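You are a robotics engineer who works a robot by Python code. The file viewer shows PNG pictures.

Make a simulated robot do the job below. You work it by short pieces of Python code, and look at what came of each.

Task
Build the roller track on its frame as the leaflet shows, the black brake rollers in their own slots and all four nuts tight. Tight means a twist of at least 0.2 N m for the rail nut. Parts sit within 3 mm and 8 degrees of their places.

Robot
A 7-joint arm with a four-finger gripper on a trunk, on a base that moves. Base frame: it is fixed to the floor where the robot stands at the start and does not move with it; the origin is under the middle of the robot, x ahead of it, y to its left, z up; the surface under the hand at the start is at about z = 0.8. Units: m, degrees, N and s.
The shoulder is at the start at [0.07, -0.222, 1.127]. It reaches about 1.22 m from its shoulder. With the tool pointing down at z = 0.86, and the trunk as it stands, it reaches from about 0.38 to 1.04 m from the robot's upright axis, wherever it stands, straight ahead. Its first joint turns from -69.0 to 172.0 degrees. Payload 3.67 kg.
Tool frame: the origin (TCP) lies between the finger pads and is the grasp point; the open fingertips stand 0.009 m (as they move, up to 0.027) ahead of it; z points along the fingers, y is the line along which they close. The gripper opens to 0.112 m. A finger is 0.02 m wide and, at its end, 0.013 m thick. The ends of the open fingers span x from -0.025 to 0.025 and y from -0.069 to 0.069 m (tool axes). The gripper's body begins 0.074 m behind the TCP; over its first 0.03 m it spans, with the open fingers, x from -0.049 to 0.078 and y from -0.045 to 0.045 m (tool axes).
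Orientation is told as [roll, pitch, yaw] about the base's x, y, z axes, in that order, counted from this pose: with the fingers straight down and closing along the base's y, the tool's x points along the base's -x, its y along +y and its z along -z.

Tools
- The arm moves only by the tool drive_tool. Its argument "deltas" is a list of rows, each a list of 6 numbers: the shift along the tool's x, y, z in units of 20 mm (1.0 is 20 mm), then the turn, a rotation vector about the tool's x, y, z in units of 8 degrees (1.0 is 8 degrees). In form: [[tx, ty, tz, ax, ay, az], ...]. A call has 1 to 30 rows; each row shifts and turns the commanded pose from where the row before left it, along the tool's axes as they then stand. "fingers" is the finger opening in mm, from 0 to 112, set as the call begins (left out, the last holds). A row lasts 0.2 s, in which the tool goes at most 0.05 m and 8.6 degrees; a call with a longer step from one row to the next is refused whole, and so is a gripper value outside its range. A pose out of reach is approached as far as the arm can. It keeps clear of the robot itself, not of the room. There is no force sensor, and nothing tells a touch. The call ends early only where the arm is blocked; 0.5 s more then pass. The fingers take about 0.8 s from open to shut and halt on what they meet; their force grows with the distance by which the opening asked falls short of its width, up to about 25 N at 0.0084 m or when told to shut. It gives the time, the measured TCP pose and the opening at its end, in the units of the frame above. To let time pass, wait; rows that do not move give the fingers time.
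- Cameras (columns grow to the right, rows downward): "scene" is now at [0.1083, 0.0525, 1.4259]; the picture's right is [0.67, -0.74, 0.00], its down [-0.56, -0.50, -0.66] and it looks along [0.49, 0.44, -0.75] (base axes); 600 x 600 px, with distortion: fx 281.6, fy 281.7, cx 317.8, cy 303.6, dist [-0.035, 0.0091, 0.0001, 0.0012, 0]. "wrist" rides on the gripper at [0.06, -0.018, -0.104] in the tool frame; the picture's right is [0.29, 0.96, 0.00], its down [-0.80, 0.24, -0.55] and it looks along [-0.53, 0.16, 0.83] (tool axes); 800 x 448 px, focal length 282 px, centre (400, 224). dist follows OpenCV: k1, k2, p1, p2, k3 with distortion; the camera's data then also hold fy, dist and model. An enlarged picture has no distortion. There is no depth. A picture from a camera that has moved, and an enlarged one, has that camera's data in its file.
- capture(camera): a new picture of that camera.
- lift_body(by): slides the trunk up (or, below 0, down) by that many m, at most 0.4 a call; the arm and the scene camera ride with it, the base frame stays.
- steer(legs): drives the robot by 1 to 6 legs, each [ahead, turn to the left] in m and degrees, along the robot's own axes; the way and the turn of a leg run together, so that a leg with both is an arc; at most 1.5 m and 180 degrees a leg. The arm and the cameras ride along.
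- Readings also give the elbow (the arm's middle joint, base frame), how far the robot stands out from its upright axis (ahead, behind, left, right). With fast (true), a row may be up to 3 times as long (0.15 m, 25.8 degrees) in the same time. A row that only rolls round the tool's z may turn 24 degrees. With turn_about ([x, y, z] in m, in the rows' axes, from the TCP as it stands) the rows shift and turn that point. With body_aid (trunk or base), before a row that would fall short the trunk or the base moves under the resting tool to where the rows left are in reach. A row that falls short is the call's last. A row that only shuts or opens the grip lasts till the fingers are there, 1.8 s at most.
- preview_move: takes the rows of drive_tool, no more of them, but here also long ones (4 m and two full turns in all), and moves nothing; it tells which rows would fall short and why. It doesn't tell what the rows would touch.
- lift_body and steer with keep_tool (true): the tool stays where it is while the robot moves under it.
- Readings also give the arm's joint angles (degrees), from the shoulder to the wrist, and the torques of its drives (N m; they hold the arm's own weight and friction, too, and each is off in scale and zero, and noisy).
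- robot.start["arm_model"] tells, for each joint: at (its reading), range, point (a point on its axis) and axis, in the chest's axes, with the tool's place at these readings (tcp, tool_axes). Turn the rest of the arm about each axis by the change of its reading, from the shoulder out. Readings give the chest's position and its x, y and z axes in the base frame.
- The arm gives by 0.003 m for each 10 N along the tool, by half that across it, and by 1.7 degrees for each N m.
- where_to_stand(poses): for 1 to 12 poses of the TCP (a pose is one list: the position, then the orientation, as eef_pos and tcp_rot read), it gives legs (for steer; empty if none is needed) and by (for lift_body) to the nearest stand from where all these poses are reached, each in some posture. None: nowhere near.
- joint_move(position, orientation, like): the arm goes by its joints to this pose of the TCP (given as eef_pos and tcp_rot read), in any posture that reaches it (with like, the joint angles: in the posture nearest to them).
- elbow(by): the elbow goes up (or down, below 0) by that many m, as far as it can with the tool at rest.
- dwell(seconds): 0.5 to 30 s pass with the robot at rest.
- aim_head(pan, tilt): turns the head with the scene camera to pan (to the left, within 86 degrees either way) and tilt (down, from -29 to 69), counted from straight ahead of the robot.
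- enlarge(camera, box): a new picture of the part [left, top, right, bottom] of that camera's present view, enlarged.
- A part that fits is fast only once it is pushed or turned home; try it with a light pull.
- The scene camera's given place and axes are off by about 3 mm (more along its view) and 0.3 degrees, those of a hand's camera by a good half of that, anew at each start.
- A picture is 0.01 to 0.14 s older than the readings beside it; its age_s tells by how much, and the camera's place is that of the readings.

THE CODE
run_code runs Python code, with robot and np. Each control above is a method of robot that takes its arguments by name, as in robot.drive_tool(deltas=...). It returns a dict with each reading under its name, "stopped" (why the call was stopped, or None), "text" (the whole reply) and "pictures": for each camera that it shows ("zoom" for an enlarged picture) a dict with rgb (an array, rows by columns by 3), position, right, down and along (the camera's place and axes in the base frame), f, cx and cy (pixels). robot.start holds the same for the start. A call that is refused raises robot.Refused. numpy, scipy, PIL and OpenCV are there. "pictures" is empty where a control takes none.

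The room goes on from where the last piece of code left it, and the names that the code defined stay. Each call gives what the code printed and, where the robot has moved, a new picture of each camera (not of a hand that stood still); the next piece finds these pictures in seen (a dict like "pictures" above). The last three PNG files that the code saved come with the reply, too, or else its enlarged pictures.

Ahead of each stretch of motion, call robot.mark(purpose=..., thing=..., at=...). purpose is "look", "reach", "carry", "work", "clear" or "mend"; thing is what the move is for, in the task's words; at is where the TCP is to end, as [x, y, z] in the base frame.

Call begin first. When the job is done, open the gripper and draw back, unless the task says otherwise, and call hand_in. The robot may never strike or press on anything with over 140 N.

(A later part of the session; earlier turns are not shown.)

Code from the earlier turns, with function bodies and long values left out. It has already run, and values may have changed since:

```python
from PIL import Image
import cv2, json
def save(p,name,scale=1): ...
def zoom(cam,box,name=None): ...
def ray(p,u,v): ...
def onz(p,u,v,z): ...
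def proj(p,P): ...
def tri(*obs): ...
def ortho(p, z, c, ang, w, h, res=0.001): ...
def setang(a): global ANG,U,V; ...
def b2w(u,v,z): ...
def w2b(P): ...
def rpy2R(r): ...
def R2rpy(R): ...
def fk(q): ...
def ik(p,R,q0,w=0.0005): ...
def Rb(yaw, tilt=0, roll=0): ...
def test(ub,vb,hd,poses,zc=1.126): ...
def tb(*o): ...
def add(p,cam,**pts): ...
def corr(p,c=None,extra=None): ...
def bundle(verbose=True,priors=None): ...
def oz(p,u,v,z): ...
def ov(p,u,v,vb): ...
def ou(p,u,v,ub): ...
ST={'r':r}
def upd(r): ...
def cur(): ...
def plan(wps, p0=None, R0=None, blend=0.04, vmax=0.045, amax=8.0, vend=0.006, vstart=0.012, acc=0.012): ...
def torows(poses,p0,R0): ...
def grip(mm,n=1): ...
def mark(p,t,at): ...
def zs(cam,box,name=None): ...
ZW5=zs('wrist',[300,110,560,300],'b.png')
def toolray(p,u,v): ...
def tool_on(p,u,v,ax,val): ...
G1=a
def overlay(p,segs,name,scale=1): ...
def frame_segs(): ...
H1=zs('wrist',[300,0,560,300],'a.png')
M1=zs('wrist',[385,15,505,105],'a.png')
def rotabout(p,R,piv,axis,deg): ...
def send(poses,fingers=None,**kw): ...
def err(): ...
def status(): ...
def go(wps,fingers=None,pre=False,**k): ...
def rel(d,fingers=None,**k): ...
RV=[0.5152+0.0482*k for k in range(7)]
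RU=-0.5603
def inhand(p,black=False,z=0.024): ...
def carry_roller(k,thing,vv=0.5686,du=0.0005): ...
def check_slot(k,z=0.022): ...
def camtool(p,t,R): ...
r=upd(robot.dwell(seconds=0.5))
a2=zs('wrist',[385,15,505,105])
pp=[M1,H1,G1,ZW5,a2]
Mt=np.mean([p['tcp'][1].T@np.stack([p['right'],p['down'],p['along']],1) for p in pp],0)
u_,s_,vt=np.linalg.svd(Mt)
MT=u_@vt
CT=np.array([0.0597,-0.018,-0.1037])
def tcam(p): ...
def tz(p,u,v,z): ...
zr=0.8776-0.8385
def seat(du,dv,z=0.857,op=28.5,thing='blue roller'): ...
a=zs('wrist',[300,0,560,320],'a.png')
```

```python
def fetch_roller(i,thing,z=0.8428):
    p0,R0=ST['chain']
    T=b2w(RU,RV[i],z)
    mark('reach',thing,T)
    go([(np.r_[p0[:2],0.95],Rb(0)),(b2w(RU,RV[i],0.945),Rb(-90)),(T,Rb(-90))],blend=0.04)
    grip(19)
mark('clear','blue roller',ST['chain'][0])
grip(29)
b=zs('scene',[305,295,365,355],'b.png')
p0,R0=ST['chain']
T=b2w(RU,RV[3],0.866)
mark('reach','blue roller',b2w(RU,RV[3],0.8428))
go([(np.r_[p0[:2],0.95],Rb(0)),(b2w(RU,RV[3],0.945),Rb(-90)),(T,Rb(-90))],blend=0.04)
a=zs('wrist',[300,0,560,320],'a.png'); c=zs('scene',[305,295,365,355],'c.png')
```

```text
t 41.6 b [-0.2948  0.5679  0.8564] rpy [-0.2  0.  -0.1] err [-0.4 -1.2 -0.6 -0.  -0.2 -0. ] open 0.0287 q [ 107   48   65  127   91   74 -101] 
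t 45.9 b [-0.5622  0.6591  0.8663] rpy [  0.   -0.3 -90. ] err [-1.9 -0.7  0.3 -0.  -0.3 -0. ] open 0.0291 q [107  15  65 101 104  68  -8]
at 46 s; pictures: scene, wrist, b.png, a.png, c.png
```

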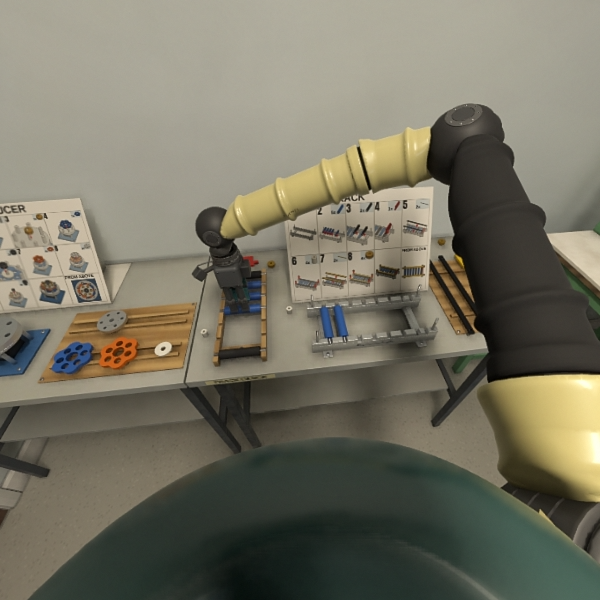

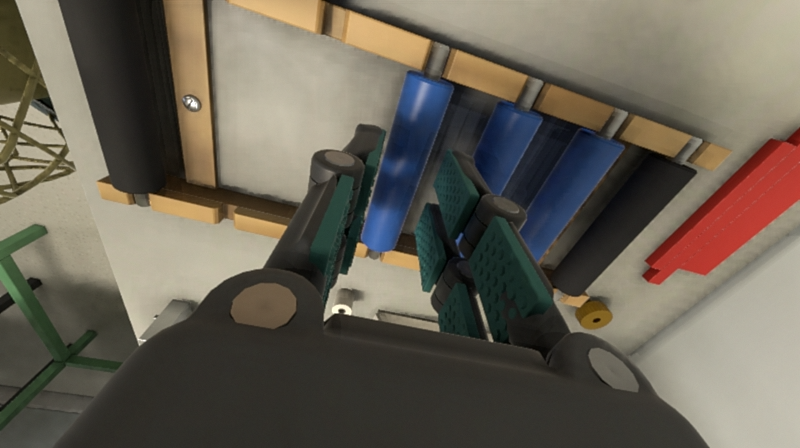

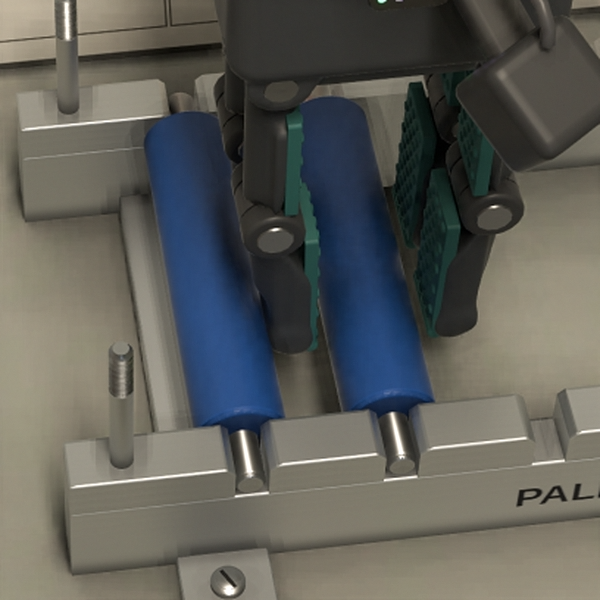

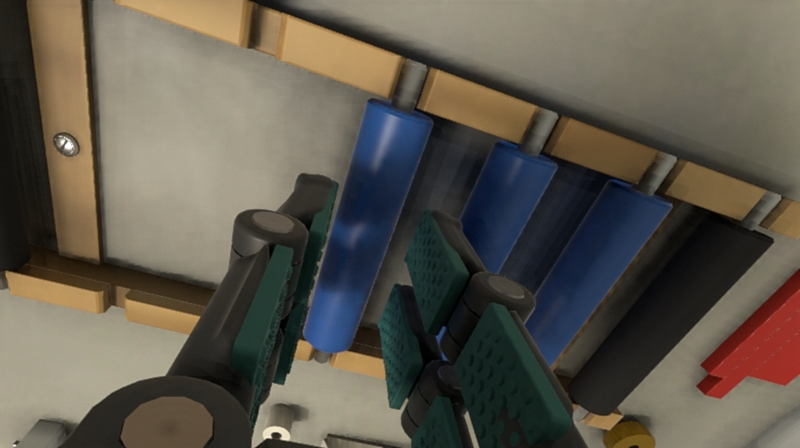

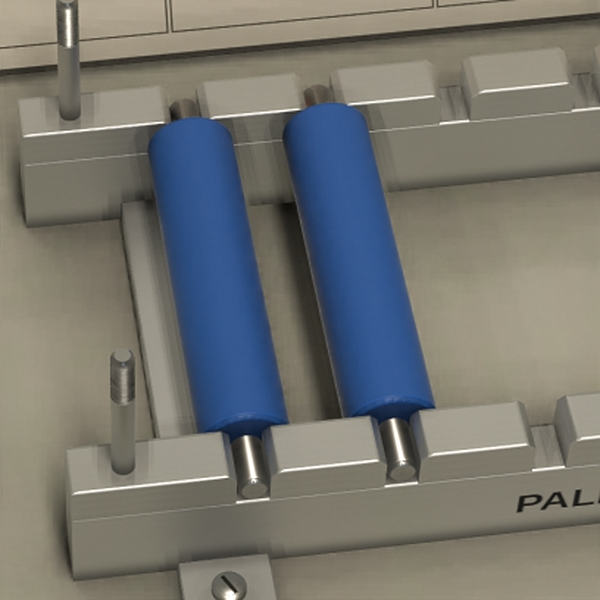

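```python
print(tz(a,367,101,0.046),tz(a,433,121,0.046))
T=b2w(RU,RV[3],0.8432)
go([(T,Rb(-90))]); grip(19)
def inhand(p,z=0.023):
    im=p['rgb'].astype(int)
    m=(im[...,2]-im[...,0]>25)&(im[...,2]-im[...,1]>18)
    m=cv2.morphologyEx(m.astype(np.uint8),cv2.MORPH_CLOSE,np.ones((7,7),np.uint8))
    n,lab,st,_=cv2.connectedComponentsWithStats(m); k=lab[400,350]
    ys,xs=np.nonzero(lab==k); q=tcam(p)
    d=np.array(q['along'])+((xs-q['cx'])/q['f'])[:,None]*q['right']+((ys-q['cy'])/q['f'])[:,None]*q['down']
    o=q['position']; P=o+d*((z-o[2])/d[:,2])[:,None]
    xe=np.percentile(P[:,0],99.7); s=(P[:,0]<xe-0.003)&(P[:,0]>xe-0.006)
    lo,hi=P[s,1].min(),P[s,1].max()
    return np.round([xe-0.0007,(lo+hi)/2,hi-lo],4)
a=zs('wrist',[385,15,505,105]); ih=inhand(a); print(ih,inhand(a2))
def tool_overlay(p,segs,name):
    im=np.ascontiguousarray(p['rgb'].astype(np.uint8)).copy(); q=tcam(p)
    for s,c in segs:
        uv=proj(q,np.array(s,float)); cv2.polylines(im,[np.round(uv*16).astype(np.int32)],False,c,1,cv2.LINE_AA,4)
    Image.fromarray(im).save(name)
def check_slot(ih):
    a=zs('wrist',[385,15,505,105]); zr=ST['chain'][0][2]-0.8385; x=ih[0]+0.0018; y=ih[1]
    tool_overlay(a,[([(x,-0.03,zr),(x,0.03,zr)],(255,0,0)),([(x+0.014,-0.03,zr),(x+0.014,0.03,zr)],(255,0,0)),([(x,y-0.0072,zr),(x+0.014,y-0.0072,zr)],(255,0,0)),([(x,y+0.0072,zr),(x+0.014,y+0.0072,zr)],(255,0,0))],'a.png')
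    return a
carry_roller(2,'blue roller',vv=0.5692+(ih[0]-0.050),du=-0.0002+(ih[1]-0.0003)); a=check_slot(ih)
```

```text
[ 0.0481 -0.0121  0.046 ] [0.0489 0.0116 0.046 ]
t 46.8 b [-0.5586  0.6596  0.8427] rpy [ -0.   -0.4 -90. ] err [ 1.7 -0.2 -0.5 -0.  -0.4 -0. ] open 0.0291 q [106  15  64 101 102  67  -7] 
t 47.6 b [-0.5583  0.6593  0.843 ] rpy [ -0.1  -0.3 -90. ] err [ 2.  -0.5 -0.2 -0.1 -0.3 -0.1] open 0.0241 q [106  15  64 101 102  67  -7] 
[0.0511 0.0005 0.0241] [0.0495 0.0007 0.0242]
t 52.0 b [-0.2558  0.571   0.8783] rpy [ 0.   0.  -0.1] err [ 0.4  0.7  1.3  0.   0.  -0.1] open 0.0241 q [ 108   54   65  128   93   76 -106]
at 52 s; pictures: scene, wrist, a.png
```

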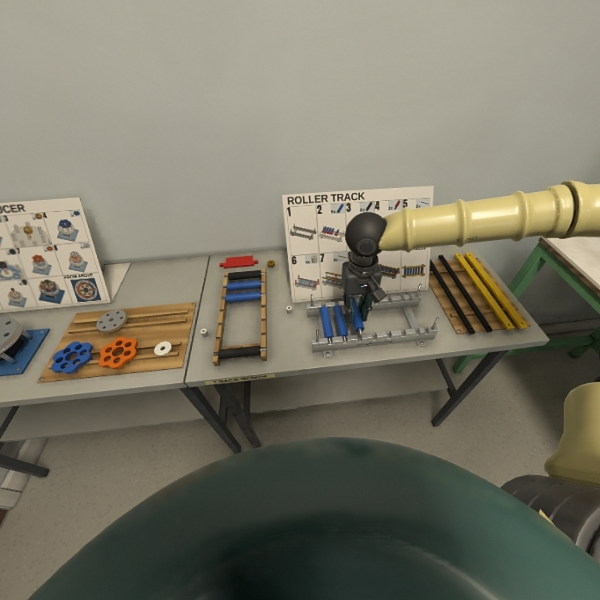

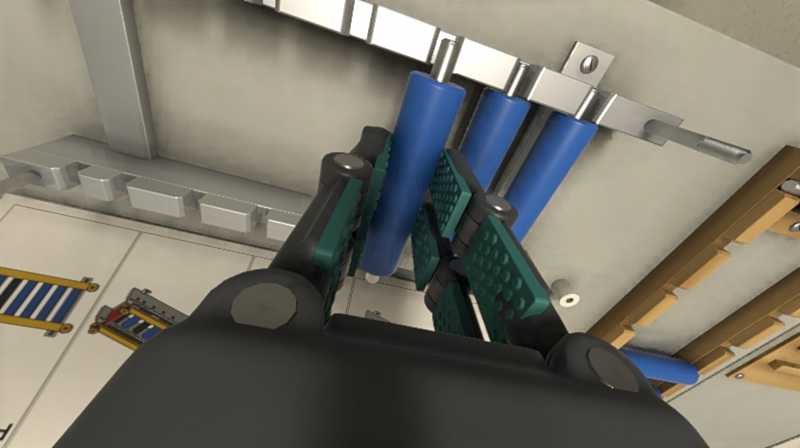

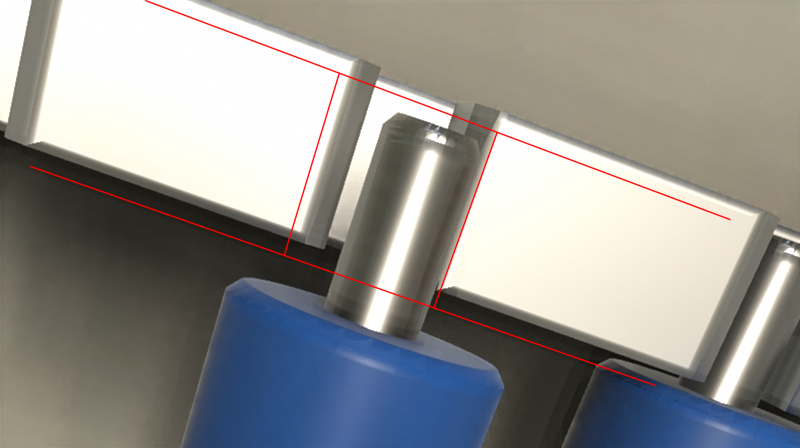

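```python
seat(-0.0004,-0.0015,z=0.858)
a=zs('wrist',[300,0,560,320],'a.png')
```

```text
t 53.1 b [-0.2557  0.5688  0.8584] rpy [-0.   0.1 -0. ] err [ 0.9 -0.   0.4 -0.1  0.  -0. ] open 0.0241 q [ 107   53   64  128   91   74 -105]
at 53 s; pictures: scene, wrist, a.png
```

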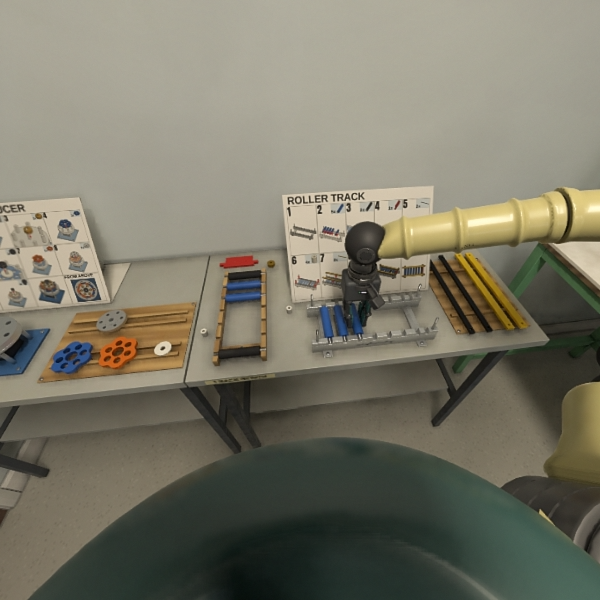

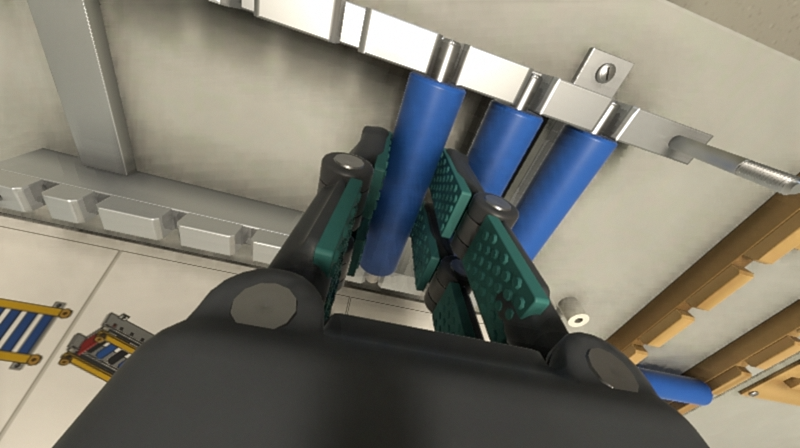

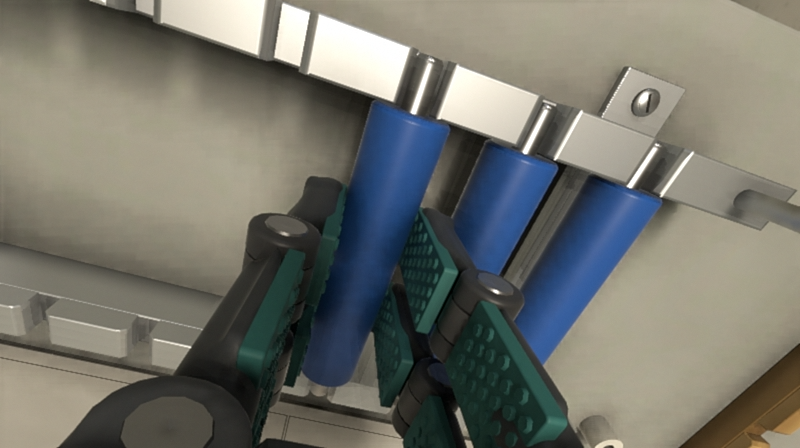

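```python
mark('clear','blue roller',ST['chain'][0])
grip(29)
fetch_roller(4,'blue roller',z=0.8432)
a=zs('wrist',[385,15,505,105]); ih=inhand(a); print(ih)
c=zs('scene',[305,285,385,365],'c.png')
R4=zs('wrist',[480,120,800,380],'b.png')
assert 0.022<ST['r']['opening']<0.026
carry_roller(3,'blue roller',vv=0.5683+(ih[0]-0.050),du=-0.0004+(ih[1]-0.0003)); a=check_slot(ih)
```

```text
t 54.0 b [-0.2571  0.569   0.8601] rpy [-0.   0.1 -0. ] err [-0.5  0.2  2.1 -0.1  0.  -0. ] open 0.0296 q [ 107   53   64  128   91   74 -105] 
t 58.5 b [-0.5606  0.7084  0.8435] rpy [ -0.1  -0.2 -90. ] err [-0.3  0.4  0.3 -0.1 -0.2  0. ] open 0.0296 q [104  14  64  94 104  68 -13] 
t 59.3 b [-0.5607  0.7071  0.8421] rpy [ -0.4  -0.2 -90.2] err [-0.4 -0.9 -1.1 -0.4 -0.2 -0.2] open 0.024 q [104  14  64  94 104  68 -13] 
[ 0.0562 -0.0036  0.0006]
t 63.6 b [-0.224   0.5745  0.8786] rpy [-0.2  0.   0.2] err [-1.5  0.   1.6  0.  -0.2  0.1] open 0.024 q [ 110   57   64  128   93   76 -110]
at 64 s; pictures: scene, wrist, c.png, b.png, a.png
```

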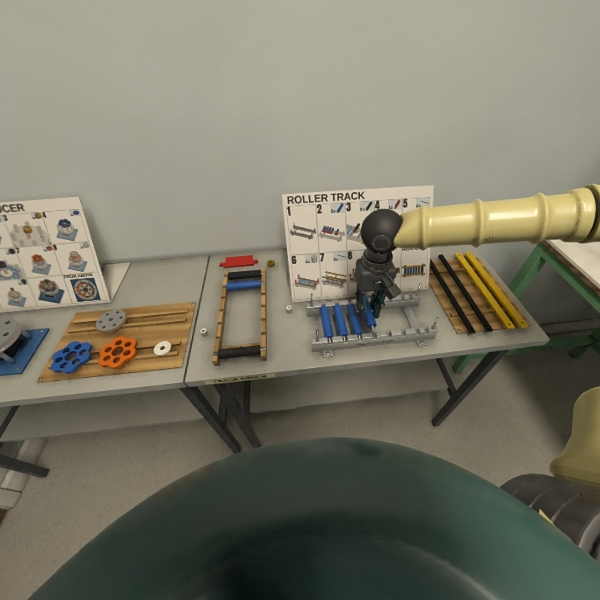

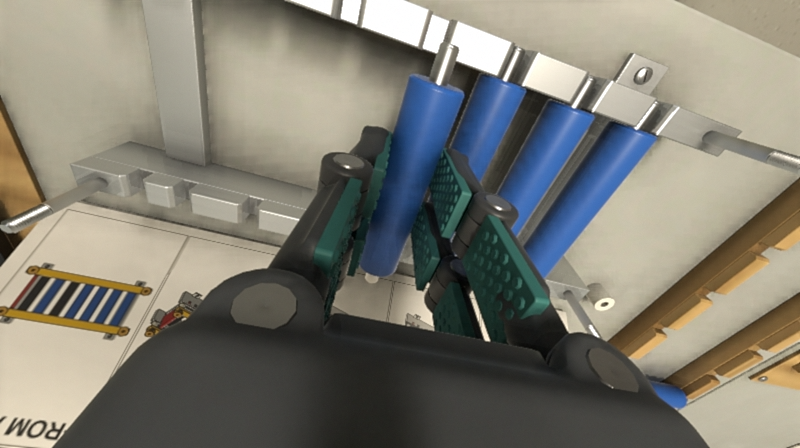

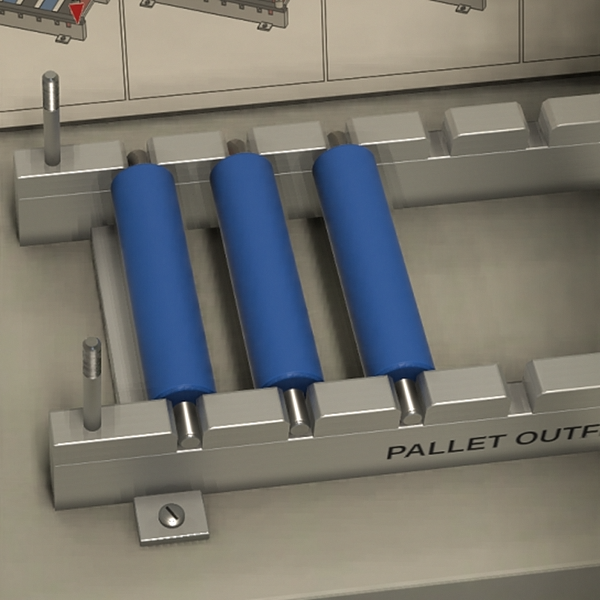

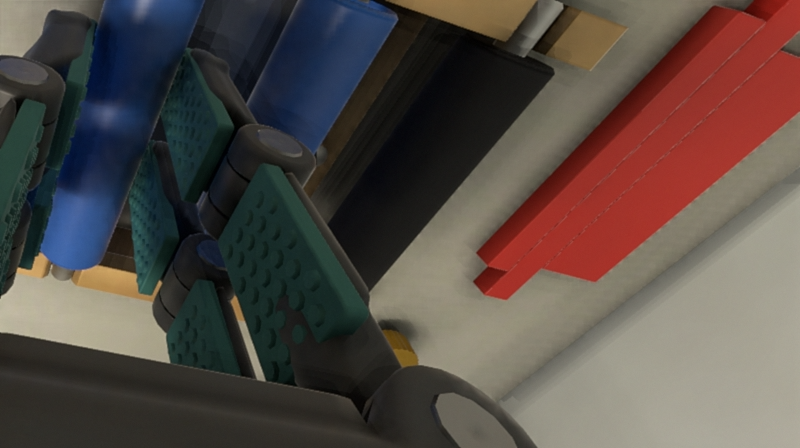

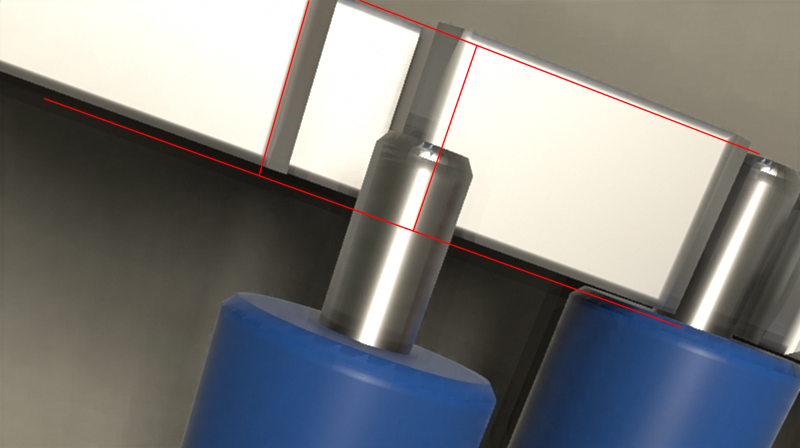

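```python
_inh=inhand
def inhand(p,z=0.023):
    q=dict(p); im=p['rgb'].copy(); 
    ys,xs=np.mgrid[:448,:800]; m=((im[...,2].astype(int)-im[...,0]>25)&(im[...,2].astype(int)-im[...,1]>18)).astype(np.uint8)
    m=cv2.morphologyEx(cv2.morphologyEx(m,cv2.MORPH_CLOSE,np.ones((7,7),np.uint8)),cv2.MORPH_OPEN,cv2.getStructuringElement(cv2.MORPH_ELLIPSE,(41,41)))
    im[m==0]=0; q['rgb']=im; r=_inh(q,z); assert 0.022<r[2]<0.026,r; return r
ih=inhand(a); print(ih)
zr=0.877-0.8385
e1=tz(a,150,124,zr); e2=tz(a,560,262,zr); s1=tz(a,263,165,zr); s2=tz(a,466,29,zr); print(e1,e2,s1,s2)
def corr_from(ih,xr,ys): return -(ys-ih[1]), -(xr-(ih[0]+0.0018))
du,dv=corr_from(ih,(e1[0]+e2[0])/2,(s1[1]+s2[1])/2); print(du,dv)
p0,R0=ST['chain']; go([(p0+b2w(du,dv,-0.002),R0)],vend=0.003,vstart=0.004)
a=check_slot(ih)
```

```text
[0.0489 0.0007 0.0239]
[ 0.0588 -0.0209  0.0385] [0.0595 0.0171 0.0385] [ 0.0588 -0.0107  0.0385] [0.0727 0.0023 0.0385]
0.004868347454446716 -0.00848987492443807
t 64.4 b [-0.2179  0.5662  0.8771] rpy [-0.2 -0.1  0.2] err [-0.3  0.2  2.1  0.1 -0.2  0.1] open 0.024 q [ 109   58   64  129   92   77 -109]
at 64 s; pictures: scene, wrist, a.png
```

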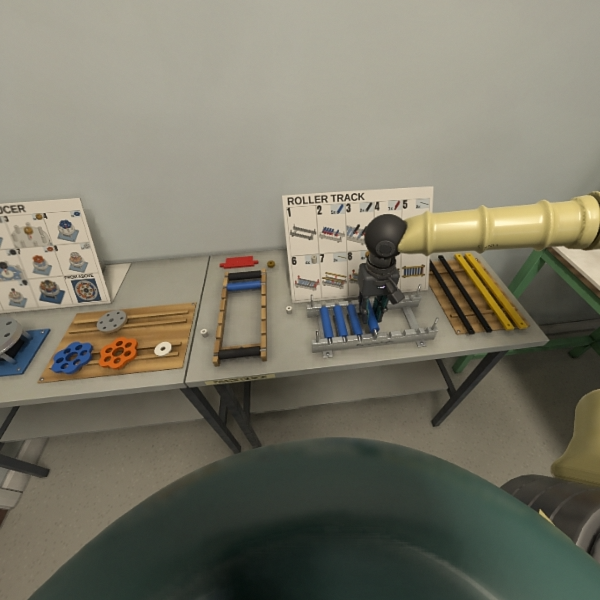

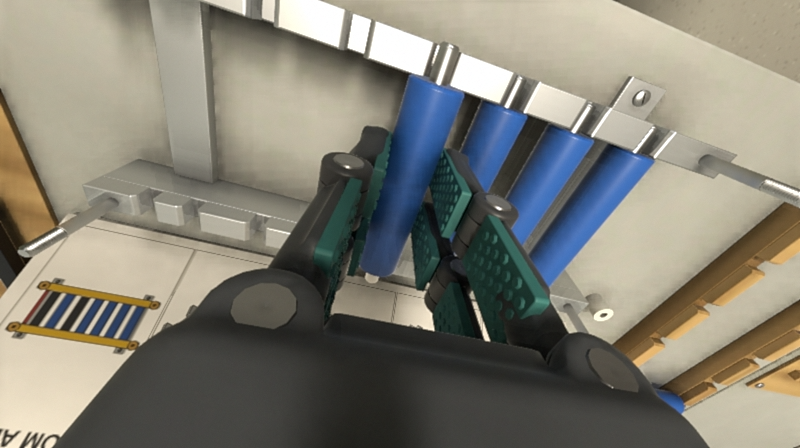

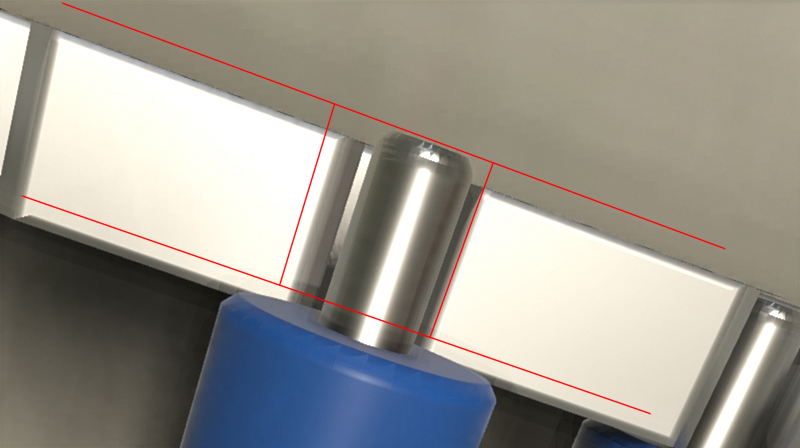

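```python
seat(-0.0002,0.0019,z=0.8575)
a=zs('wrist',[300,0,560,320],'a.png')
```

```text
t 65.6 b [-0.2183  0.5682  0.859 ] rpy [-0.2  0.  -0.1] err [-0.5  0.3  1.5 -0.  -0.2 -0. ] open 0.024 q [ 108   58   63  128   90   75 -109]
at 66 s; pictures: scene, wrist, a.png
```

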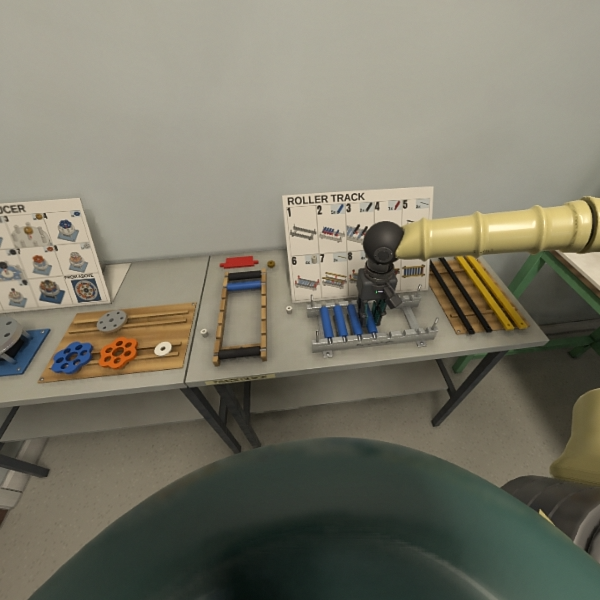

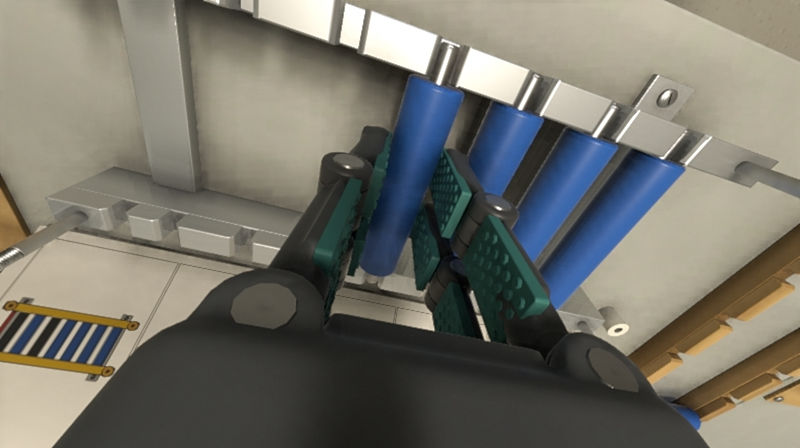

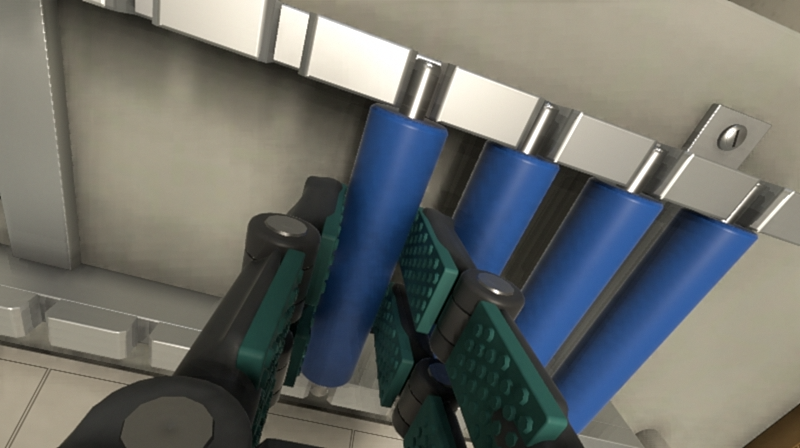

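```python
mark('clear','blue roller',ST['chain'][0])
grip(29)
fetch_roller(5,'blue roller',z=0.8435)
a=zs('wrist',[385,15,505,105]); ih=inhand(a); print(ih)
c=zs('scene',[305,285,385,365],'c.png')
R5=zs('wrist',[480,100,800,400],'b.png')
assert 0.022<ST['r']['opening']<0.026
carry_roller(5,'blue roller',vv=0.5685+(ih[0]-0.050),du=-0.0002+(ih[1]-0.0003)); a=check_slot(ih)
```

```text
t 66.7 b [-0.2175  0.5685  0.8589] rpy [-0.2  0.  -0.1] err [ 0.3  0.6  1.4 -0.  -0.2 -0. ] open 0.0283 q [ 108   58   63  128   90   75 -109] 
t 71.1 b [-0.5601  0.7553  0.8439] rpy [ -0.1  -0.1 -89.8] err [ 0.2 -0.9  0.4 -0.1 -0.1  0.1] open 0.0283 q [103  13  65  86 105  69 -19] 
t 71.7 b [-0.5599  0.7553  0.8439] rpy [ -0.1  -0.1 -89.8] err [ 0.4 -0.9  0.4 -0.1 -0.1  0.1] open 0.0238 q [103  13  65  86 105  69 -19] 
[0.0503 0.0003 0.0241]
t 75.9 b [-0.1441  0.5675  0.8799] rpy [-0.5  0.2  0. ] err [-1.7 -1.3  2.9 -0.2 -0.5  0.1] open 0.0238 q [ 112   67   62  128   92   79 -118]
at 76 s; pictures: scene, wrist, c.png, b.png, a.png
```

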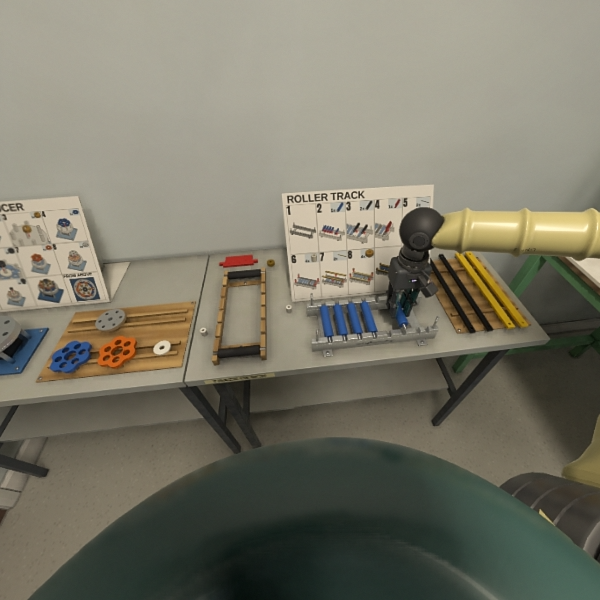

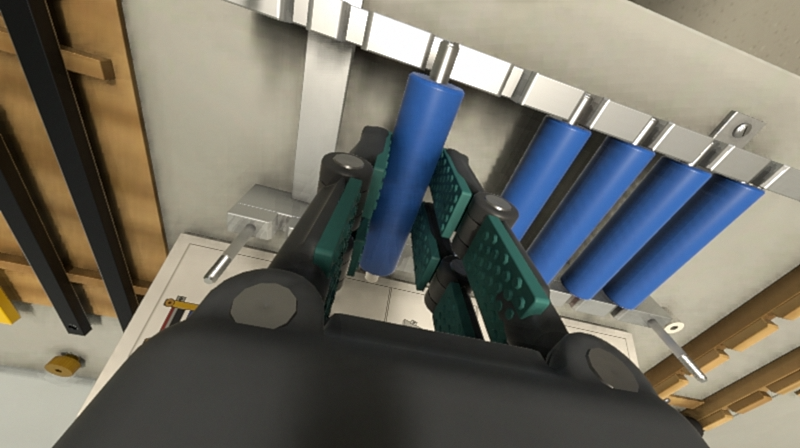

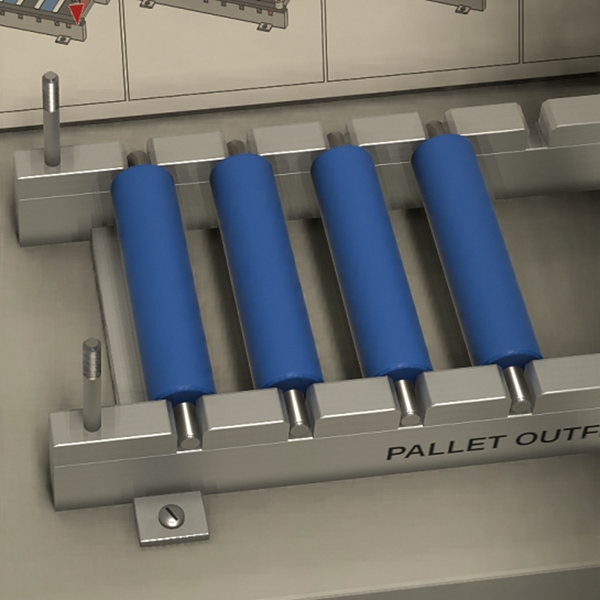

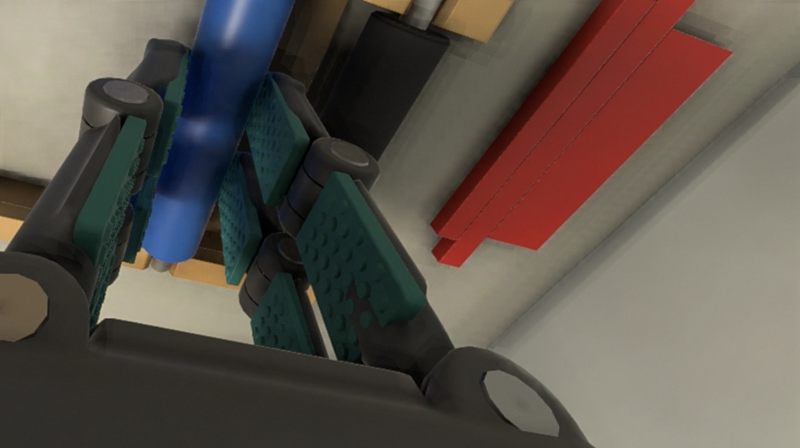

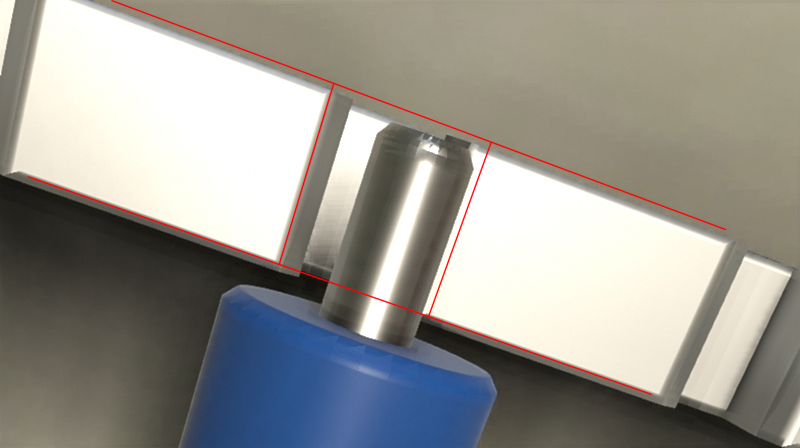

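```python
RW1=zs('wrist',[0,0,260,400]); RW1b=zs('wrist',[20,300,140,400],'b.png')
seat(0.0007,0.0004,z=0.8535)
a=zs('wrist',[300,0,560,320],'a.png')
```

```text
t 77.0 b [-0.1424  0.5688  0.8565] rpy [-0.1  0.  -0.1] err [-0.7 -0.4  3.  -0.  -0.1 -0. ] open 0.0238 q [ 110   67   61  128   90   77 -118]
at 77 s; pictures: scene, wrist, b.png, a.png
```

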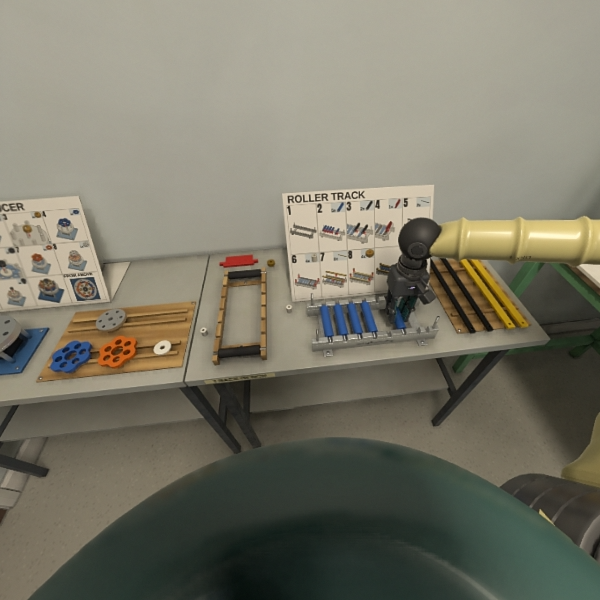

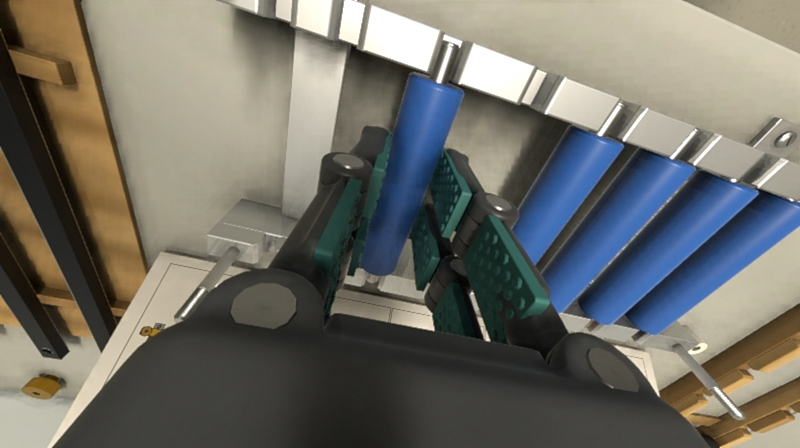

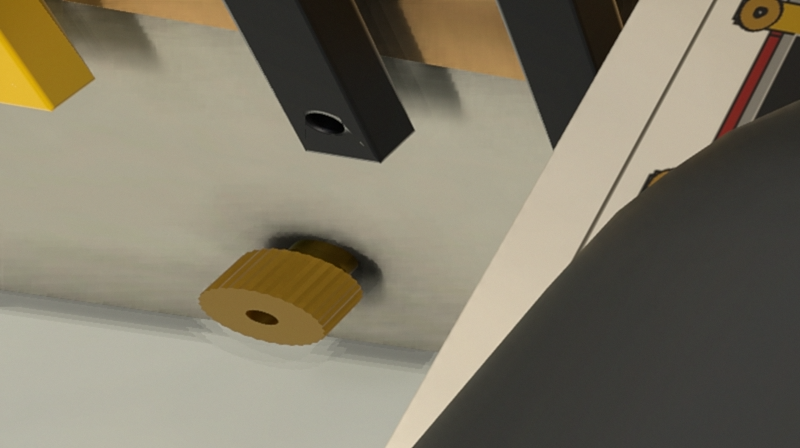

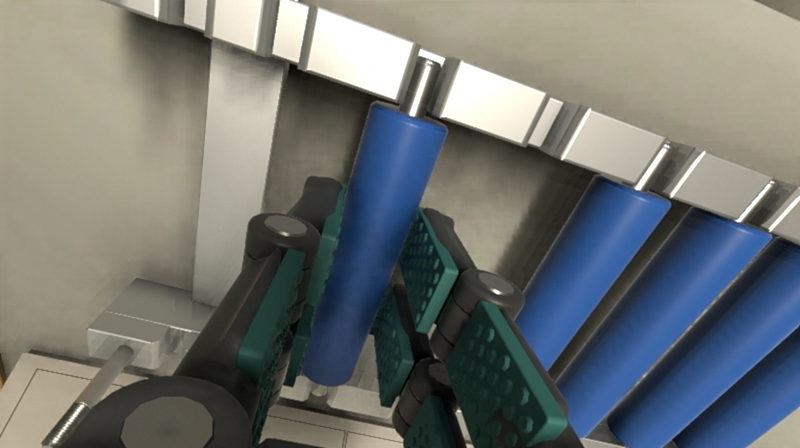

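```python
mark('clear','blue roller',ST['chain'][0])
grip(32)
fetch_roller(0,'black brake roller',z=0.8445)
a=zs('wrist',[385,15,505,105],'a.png')
c=zs('scene',[305,270,445,370],'c.png')
```

```text
t 77.8 b [-0.1417  0.5697  0.855 ] rpy [ 0.   0.  -0.1] err [-0.   0.5  1.5  0.   0.  -0.1] open 0.0318 q [ 110   67   60  128   90   77 -118] 
t 82.1 b [-0.561   0.5136  0.8445] rpy [  0.   -0.1 -89.8] err [-0.7 -1.6  0.   0.  -0.1  0.1] open 0.0318 q [110  14  64 118  98  63  11] 
t 82.7 b [-0.5616  0.5137  0.8449] rpy [  0.1   0.  -89.8] err [-1.3 -1.5  0.4  0.1  0.   0.1] open 0.0241 q [110  14  64 118  98  63  11]
at 83 s; pictures: scene, wrist, a.png, c.png
```

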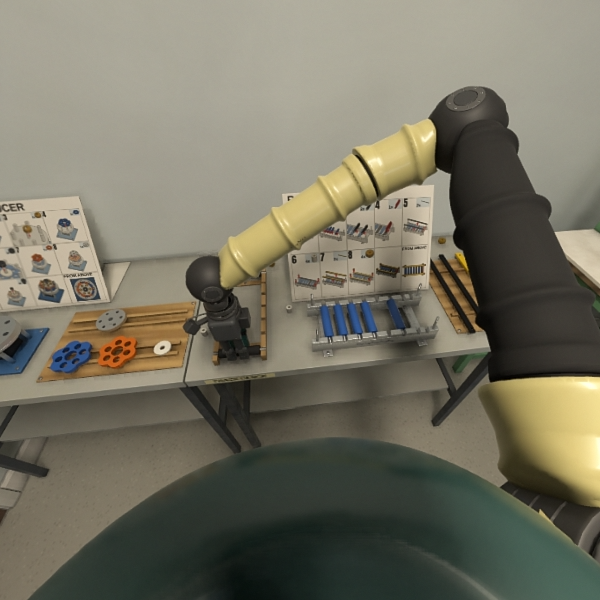

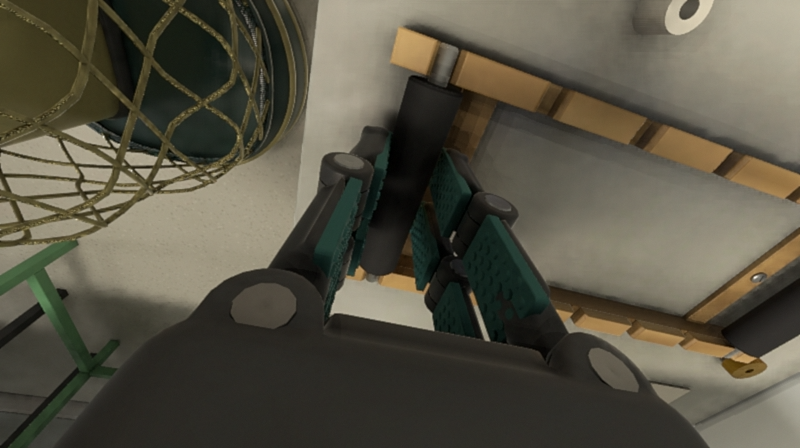

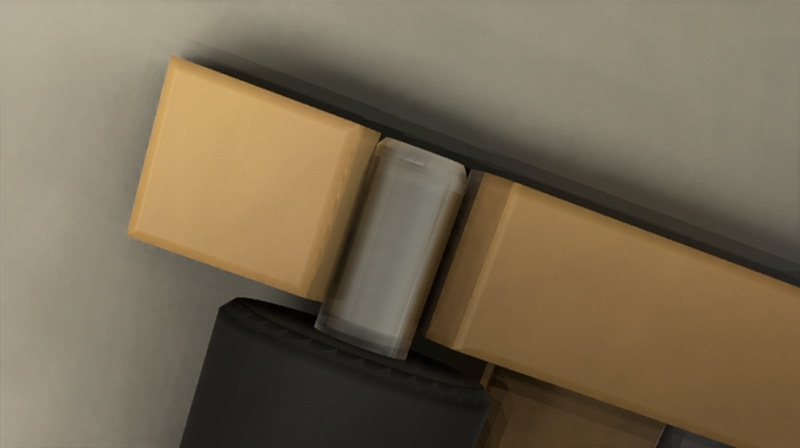

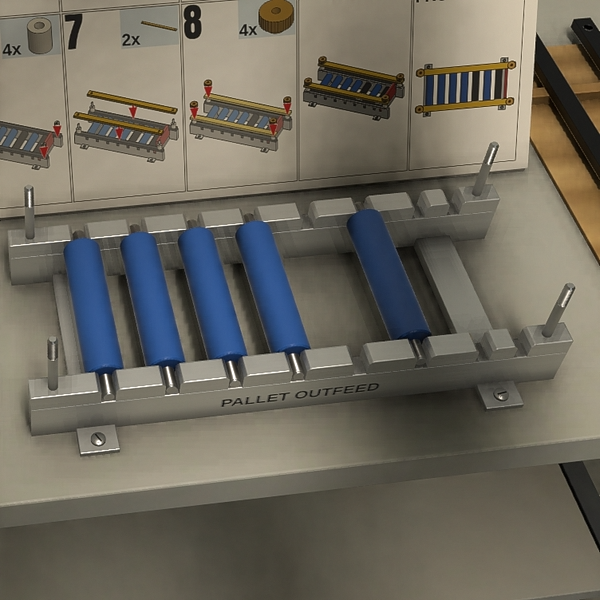

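```python
c1=tz(a,219,306,0.0245); c2=tz(a,490,400,0.0245); c0=tz(a,362,343,0.0245); print(c1,c2,c0)
ih=np.array([(c1[0]+c2[0])/2,(c1[1]+c2[1])/2]); print(ih)
carry_roller(4,'black brake roller',vv=0.5687+(ih[0]-0.050),du=0.0001+(ih[1]-0.0003)); a=check_slot(ih)
```

```text
[ 0.0486 -0.0117  0.0245] [0.0485 0.0124 0.0245] [0.0495 0.0005 0.0245]
[0.0486 0.0003]
t 86.9 b [-0.1814  0.5667  0.8784] rpy [-0.1  0.   0.2] err [-1.4 -0.6  1.4  0.  -0.1  0.2] open 0.0241 q [ 111   63   63  129   92   78 -114]
at 87 s; pictures: scene, wrist, a.png
```

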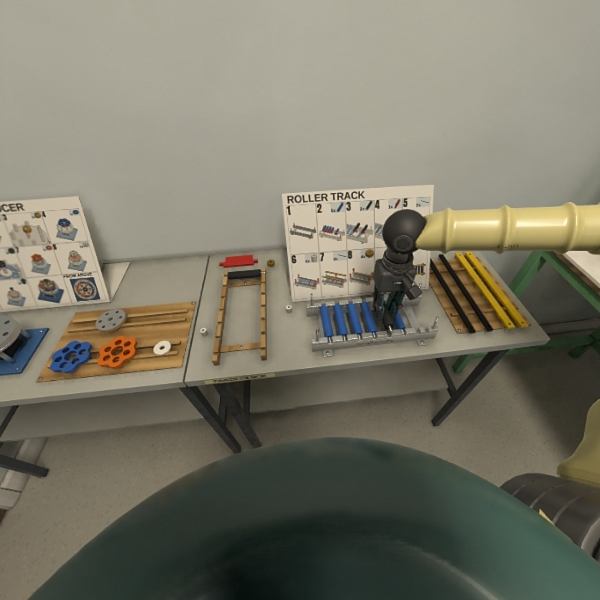

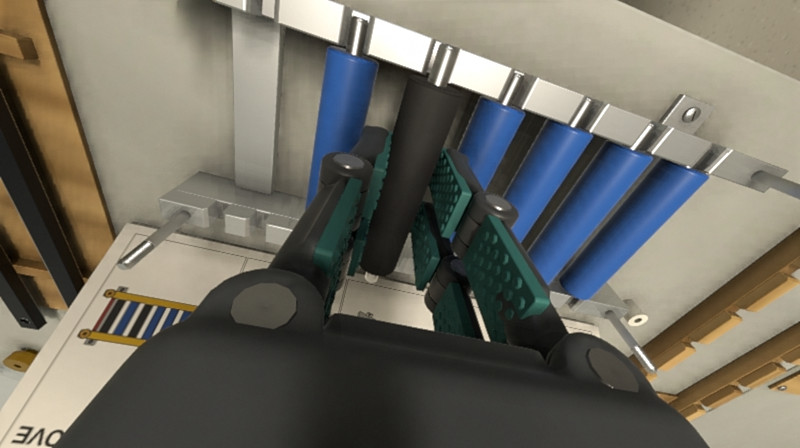

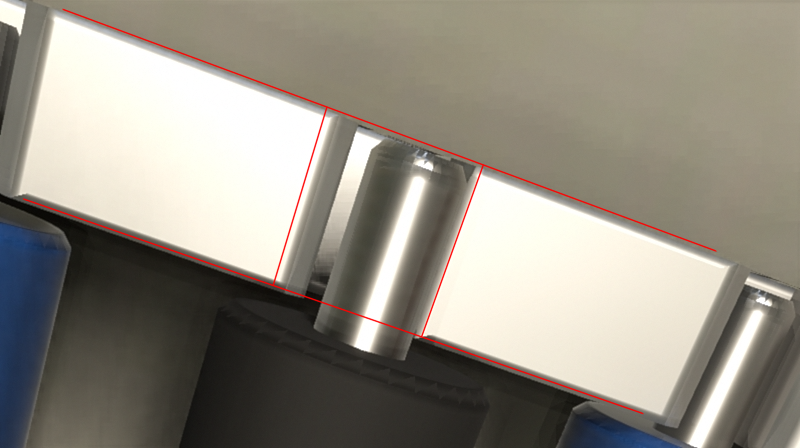

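```python
seat(0.0,0.0002,z=0.859)
a=zs('wrist',[300,0,560,320],'a.png'); b=zs('scene',[360,295,420,355],'b.png')
```

```text
t 88.0 b [-0.1808  0.5672  0.8625] rpy [0. 0. 0.] err [-0.7 -0.3  3.5  0.   0.   0. ] open 0.0241 q [ 110   62   62  128   91   76 -114]
at 88 s; pictures: scene, wrist, a.png, b.png
```

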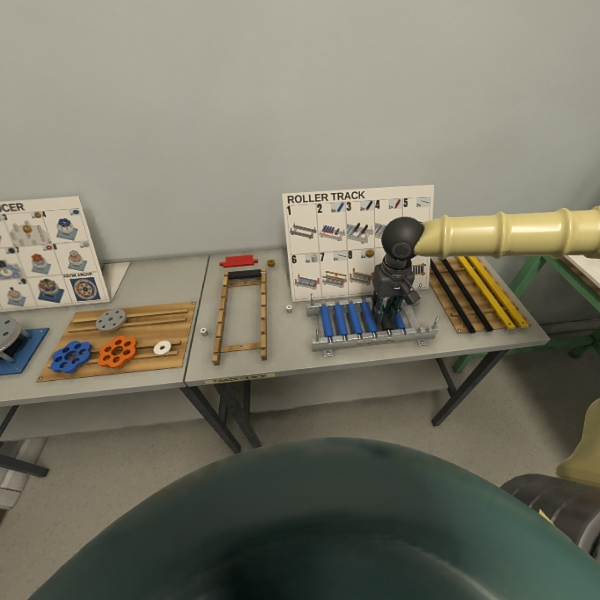

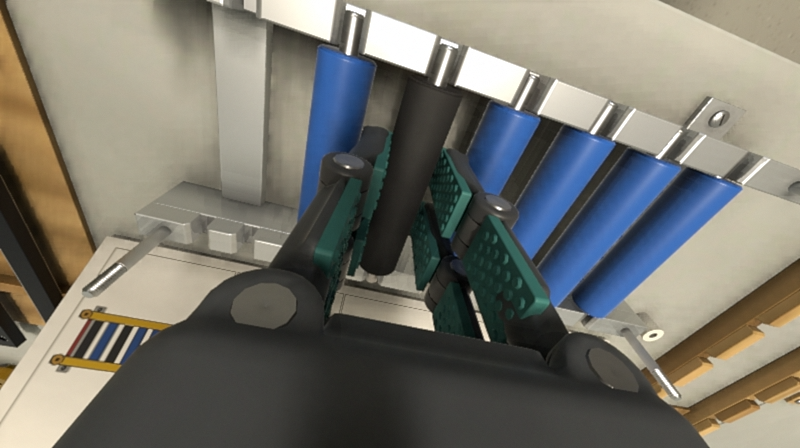

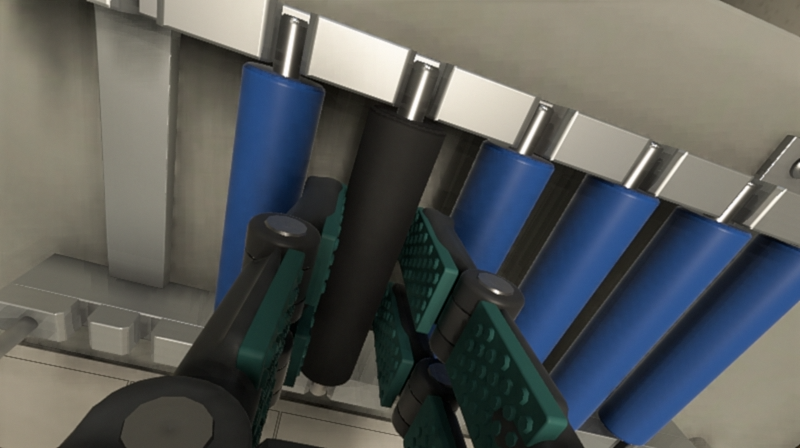

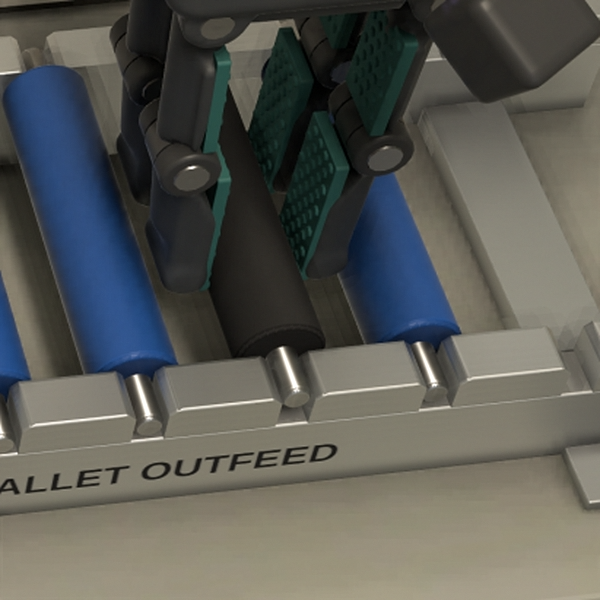

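```python
mark('clear','black brake roller',ST['chain'][0])
grip(28.5)
p0,R0=ST['chain']
T=b2w(RU,RV[6],0.844)
mark('reach','black brake roller',T)
go([(np.r_[p0[:2],0.95],Rb(0)),(b2w(-0.50,0.61,0.955),Rb(-60)),(b2w(RU,RV[6],0.935),Rb(-90)),(T+[0,0,0.028],Rb(-90))],blend=[0.04,0.08,0.04])
a=zs('wrist',[300,0,560,320],'a.png')
c=zs('scene',[305,270,445,370],'c.png')
R6=zs('wrist',[470,40,800,400],'b.png')
```

```text
t 88.8 b [-0.1794  0.5679  0.8607] rpy [ 0.  -0.2  0.1] err [0.7 0.4 1.7 0.2 0.  0. ] open 0.0285 q [ 110   63   62  128   90   76 -114] 
t 93.0 b [-0.5606  0.8011  0.872 ] rpy [ -0.1   0.1 -89.6] err [-0.3 -3.3  0.  -0.1  0.1  0.4] open 0.0285 q [104  11  66  79 109  72 -26]
at 93 s; pictures: scene, wrist, a.png, c.png, b.png
```

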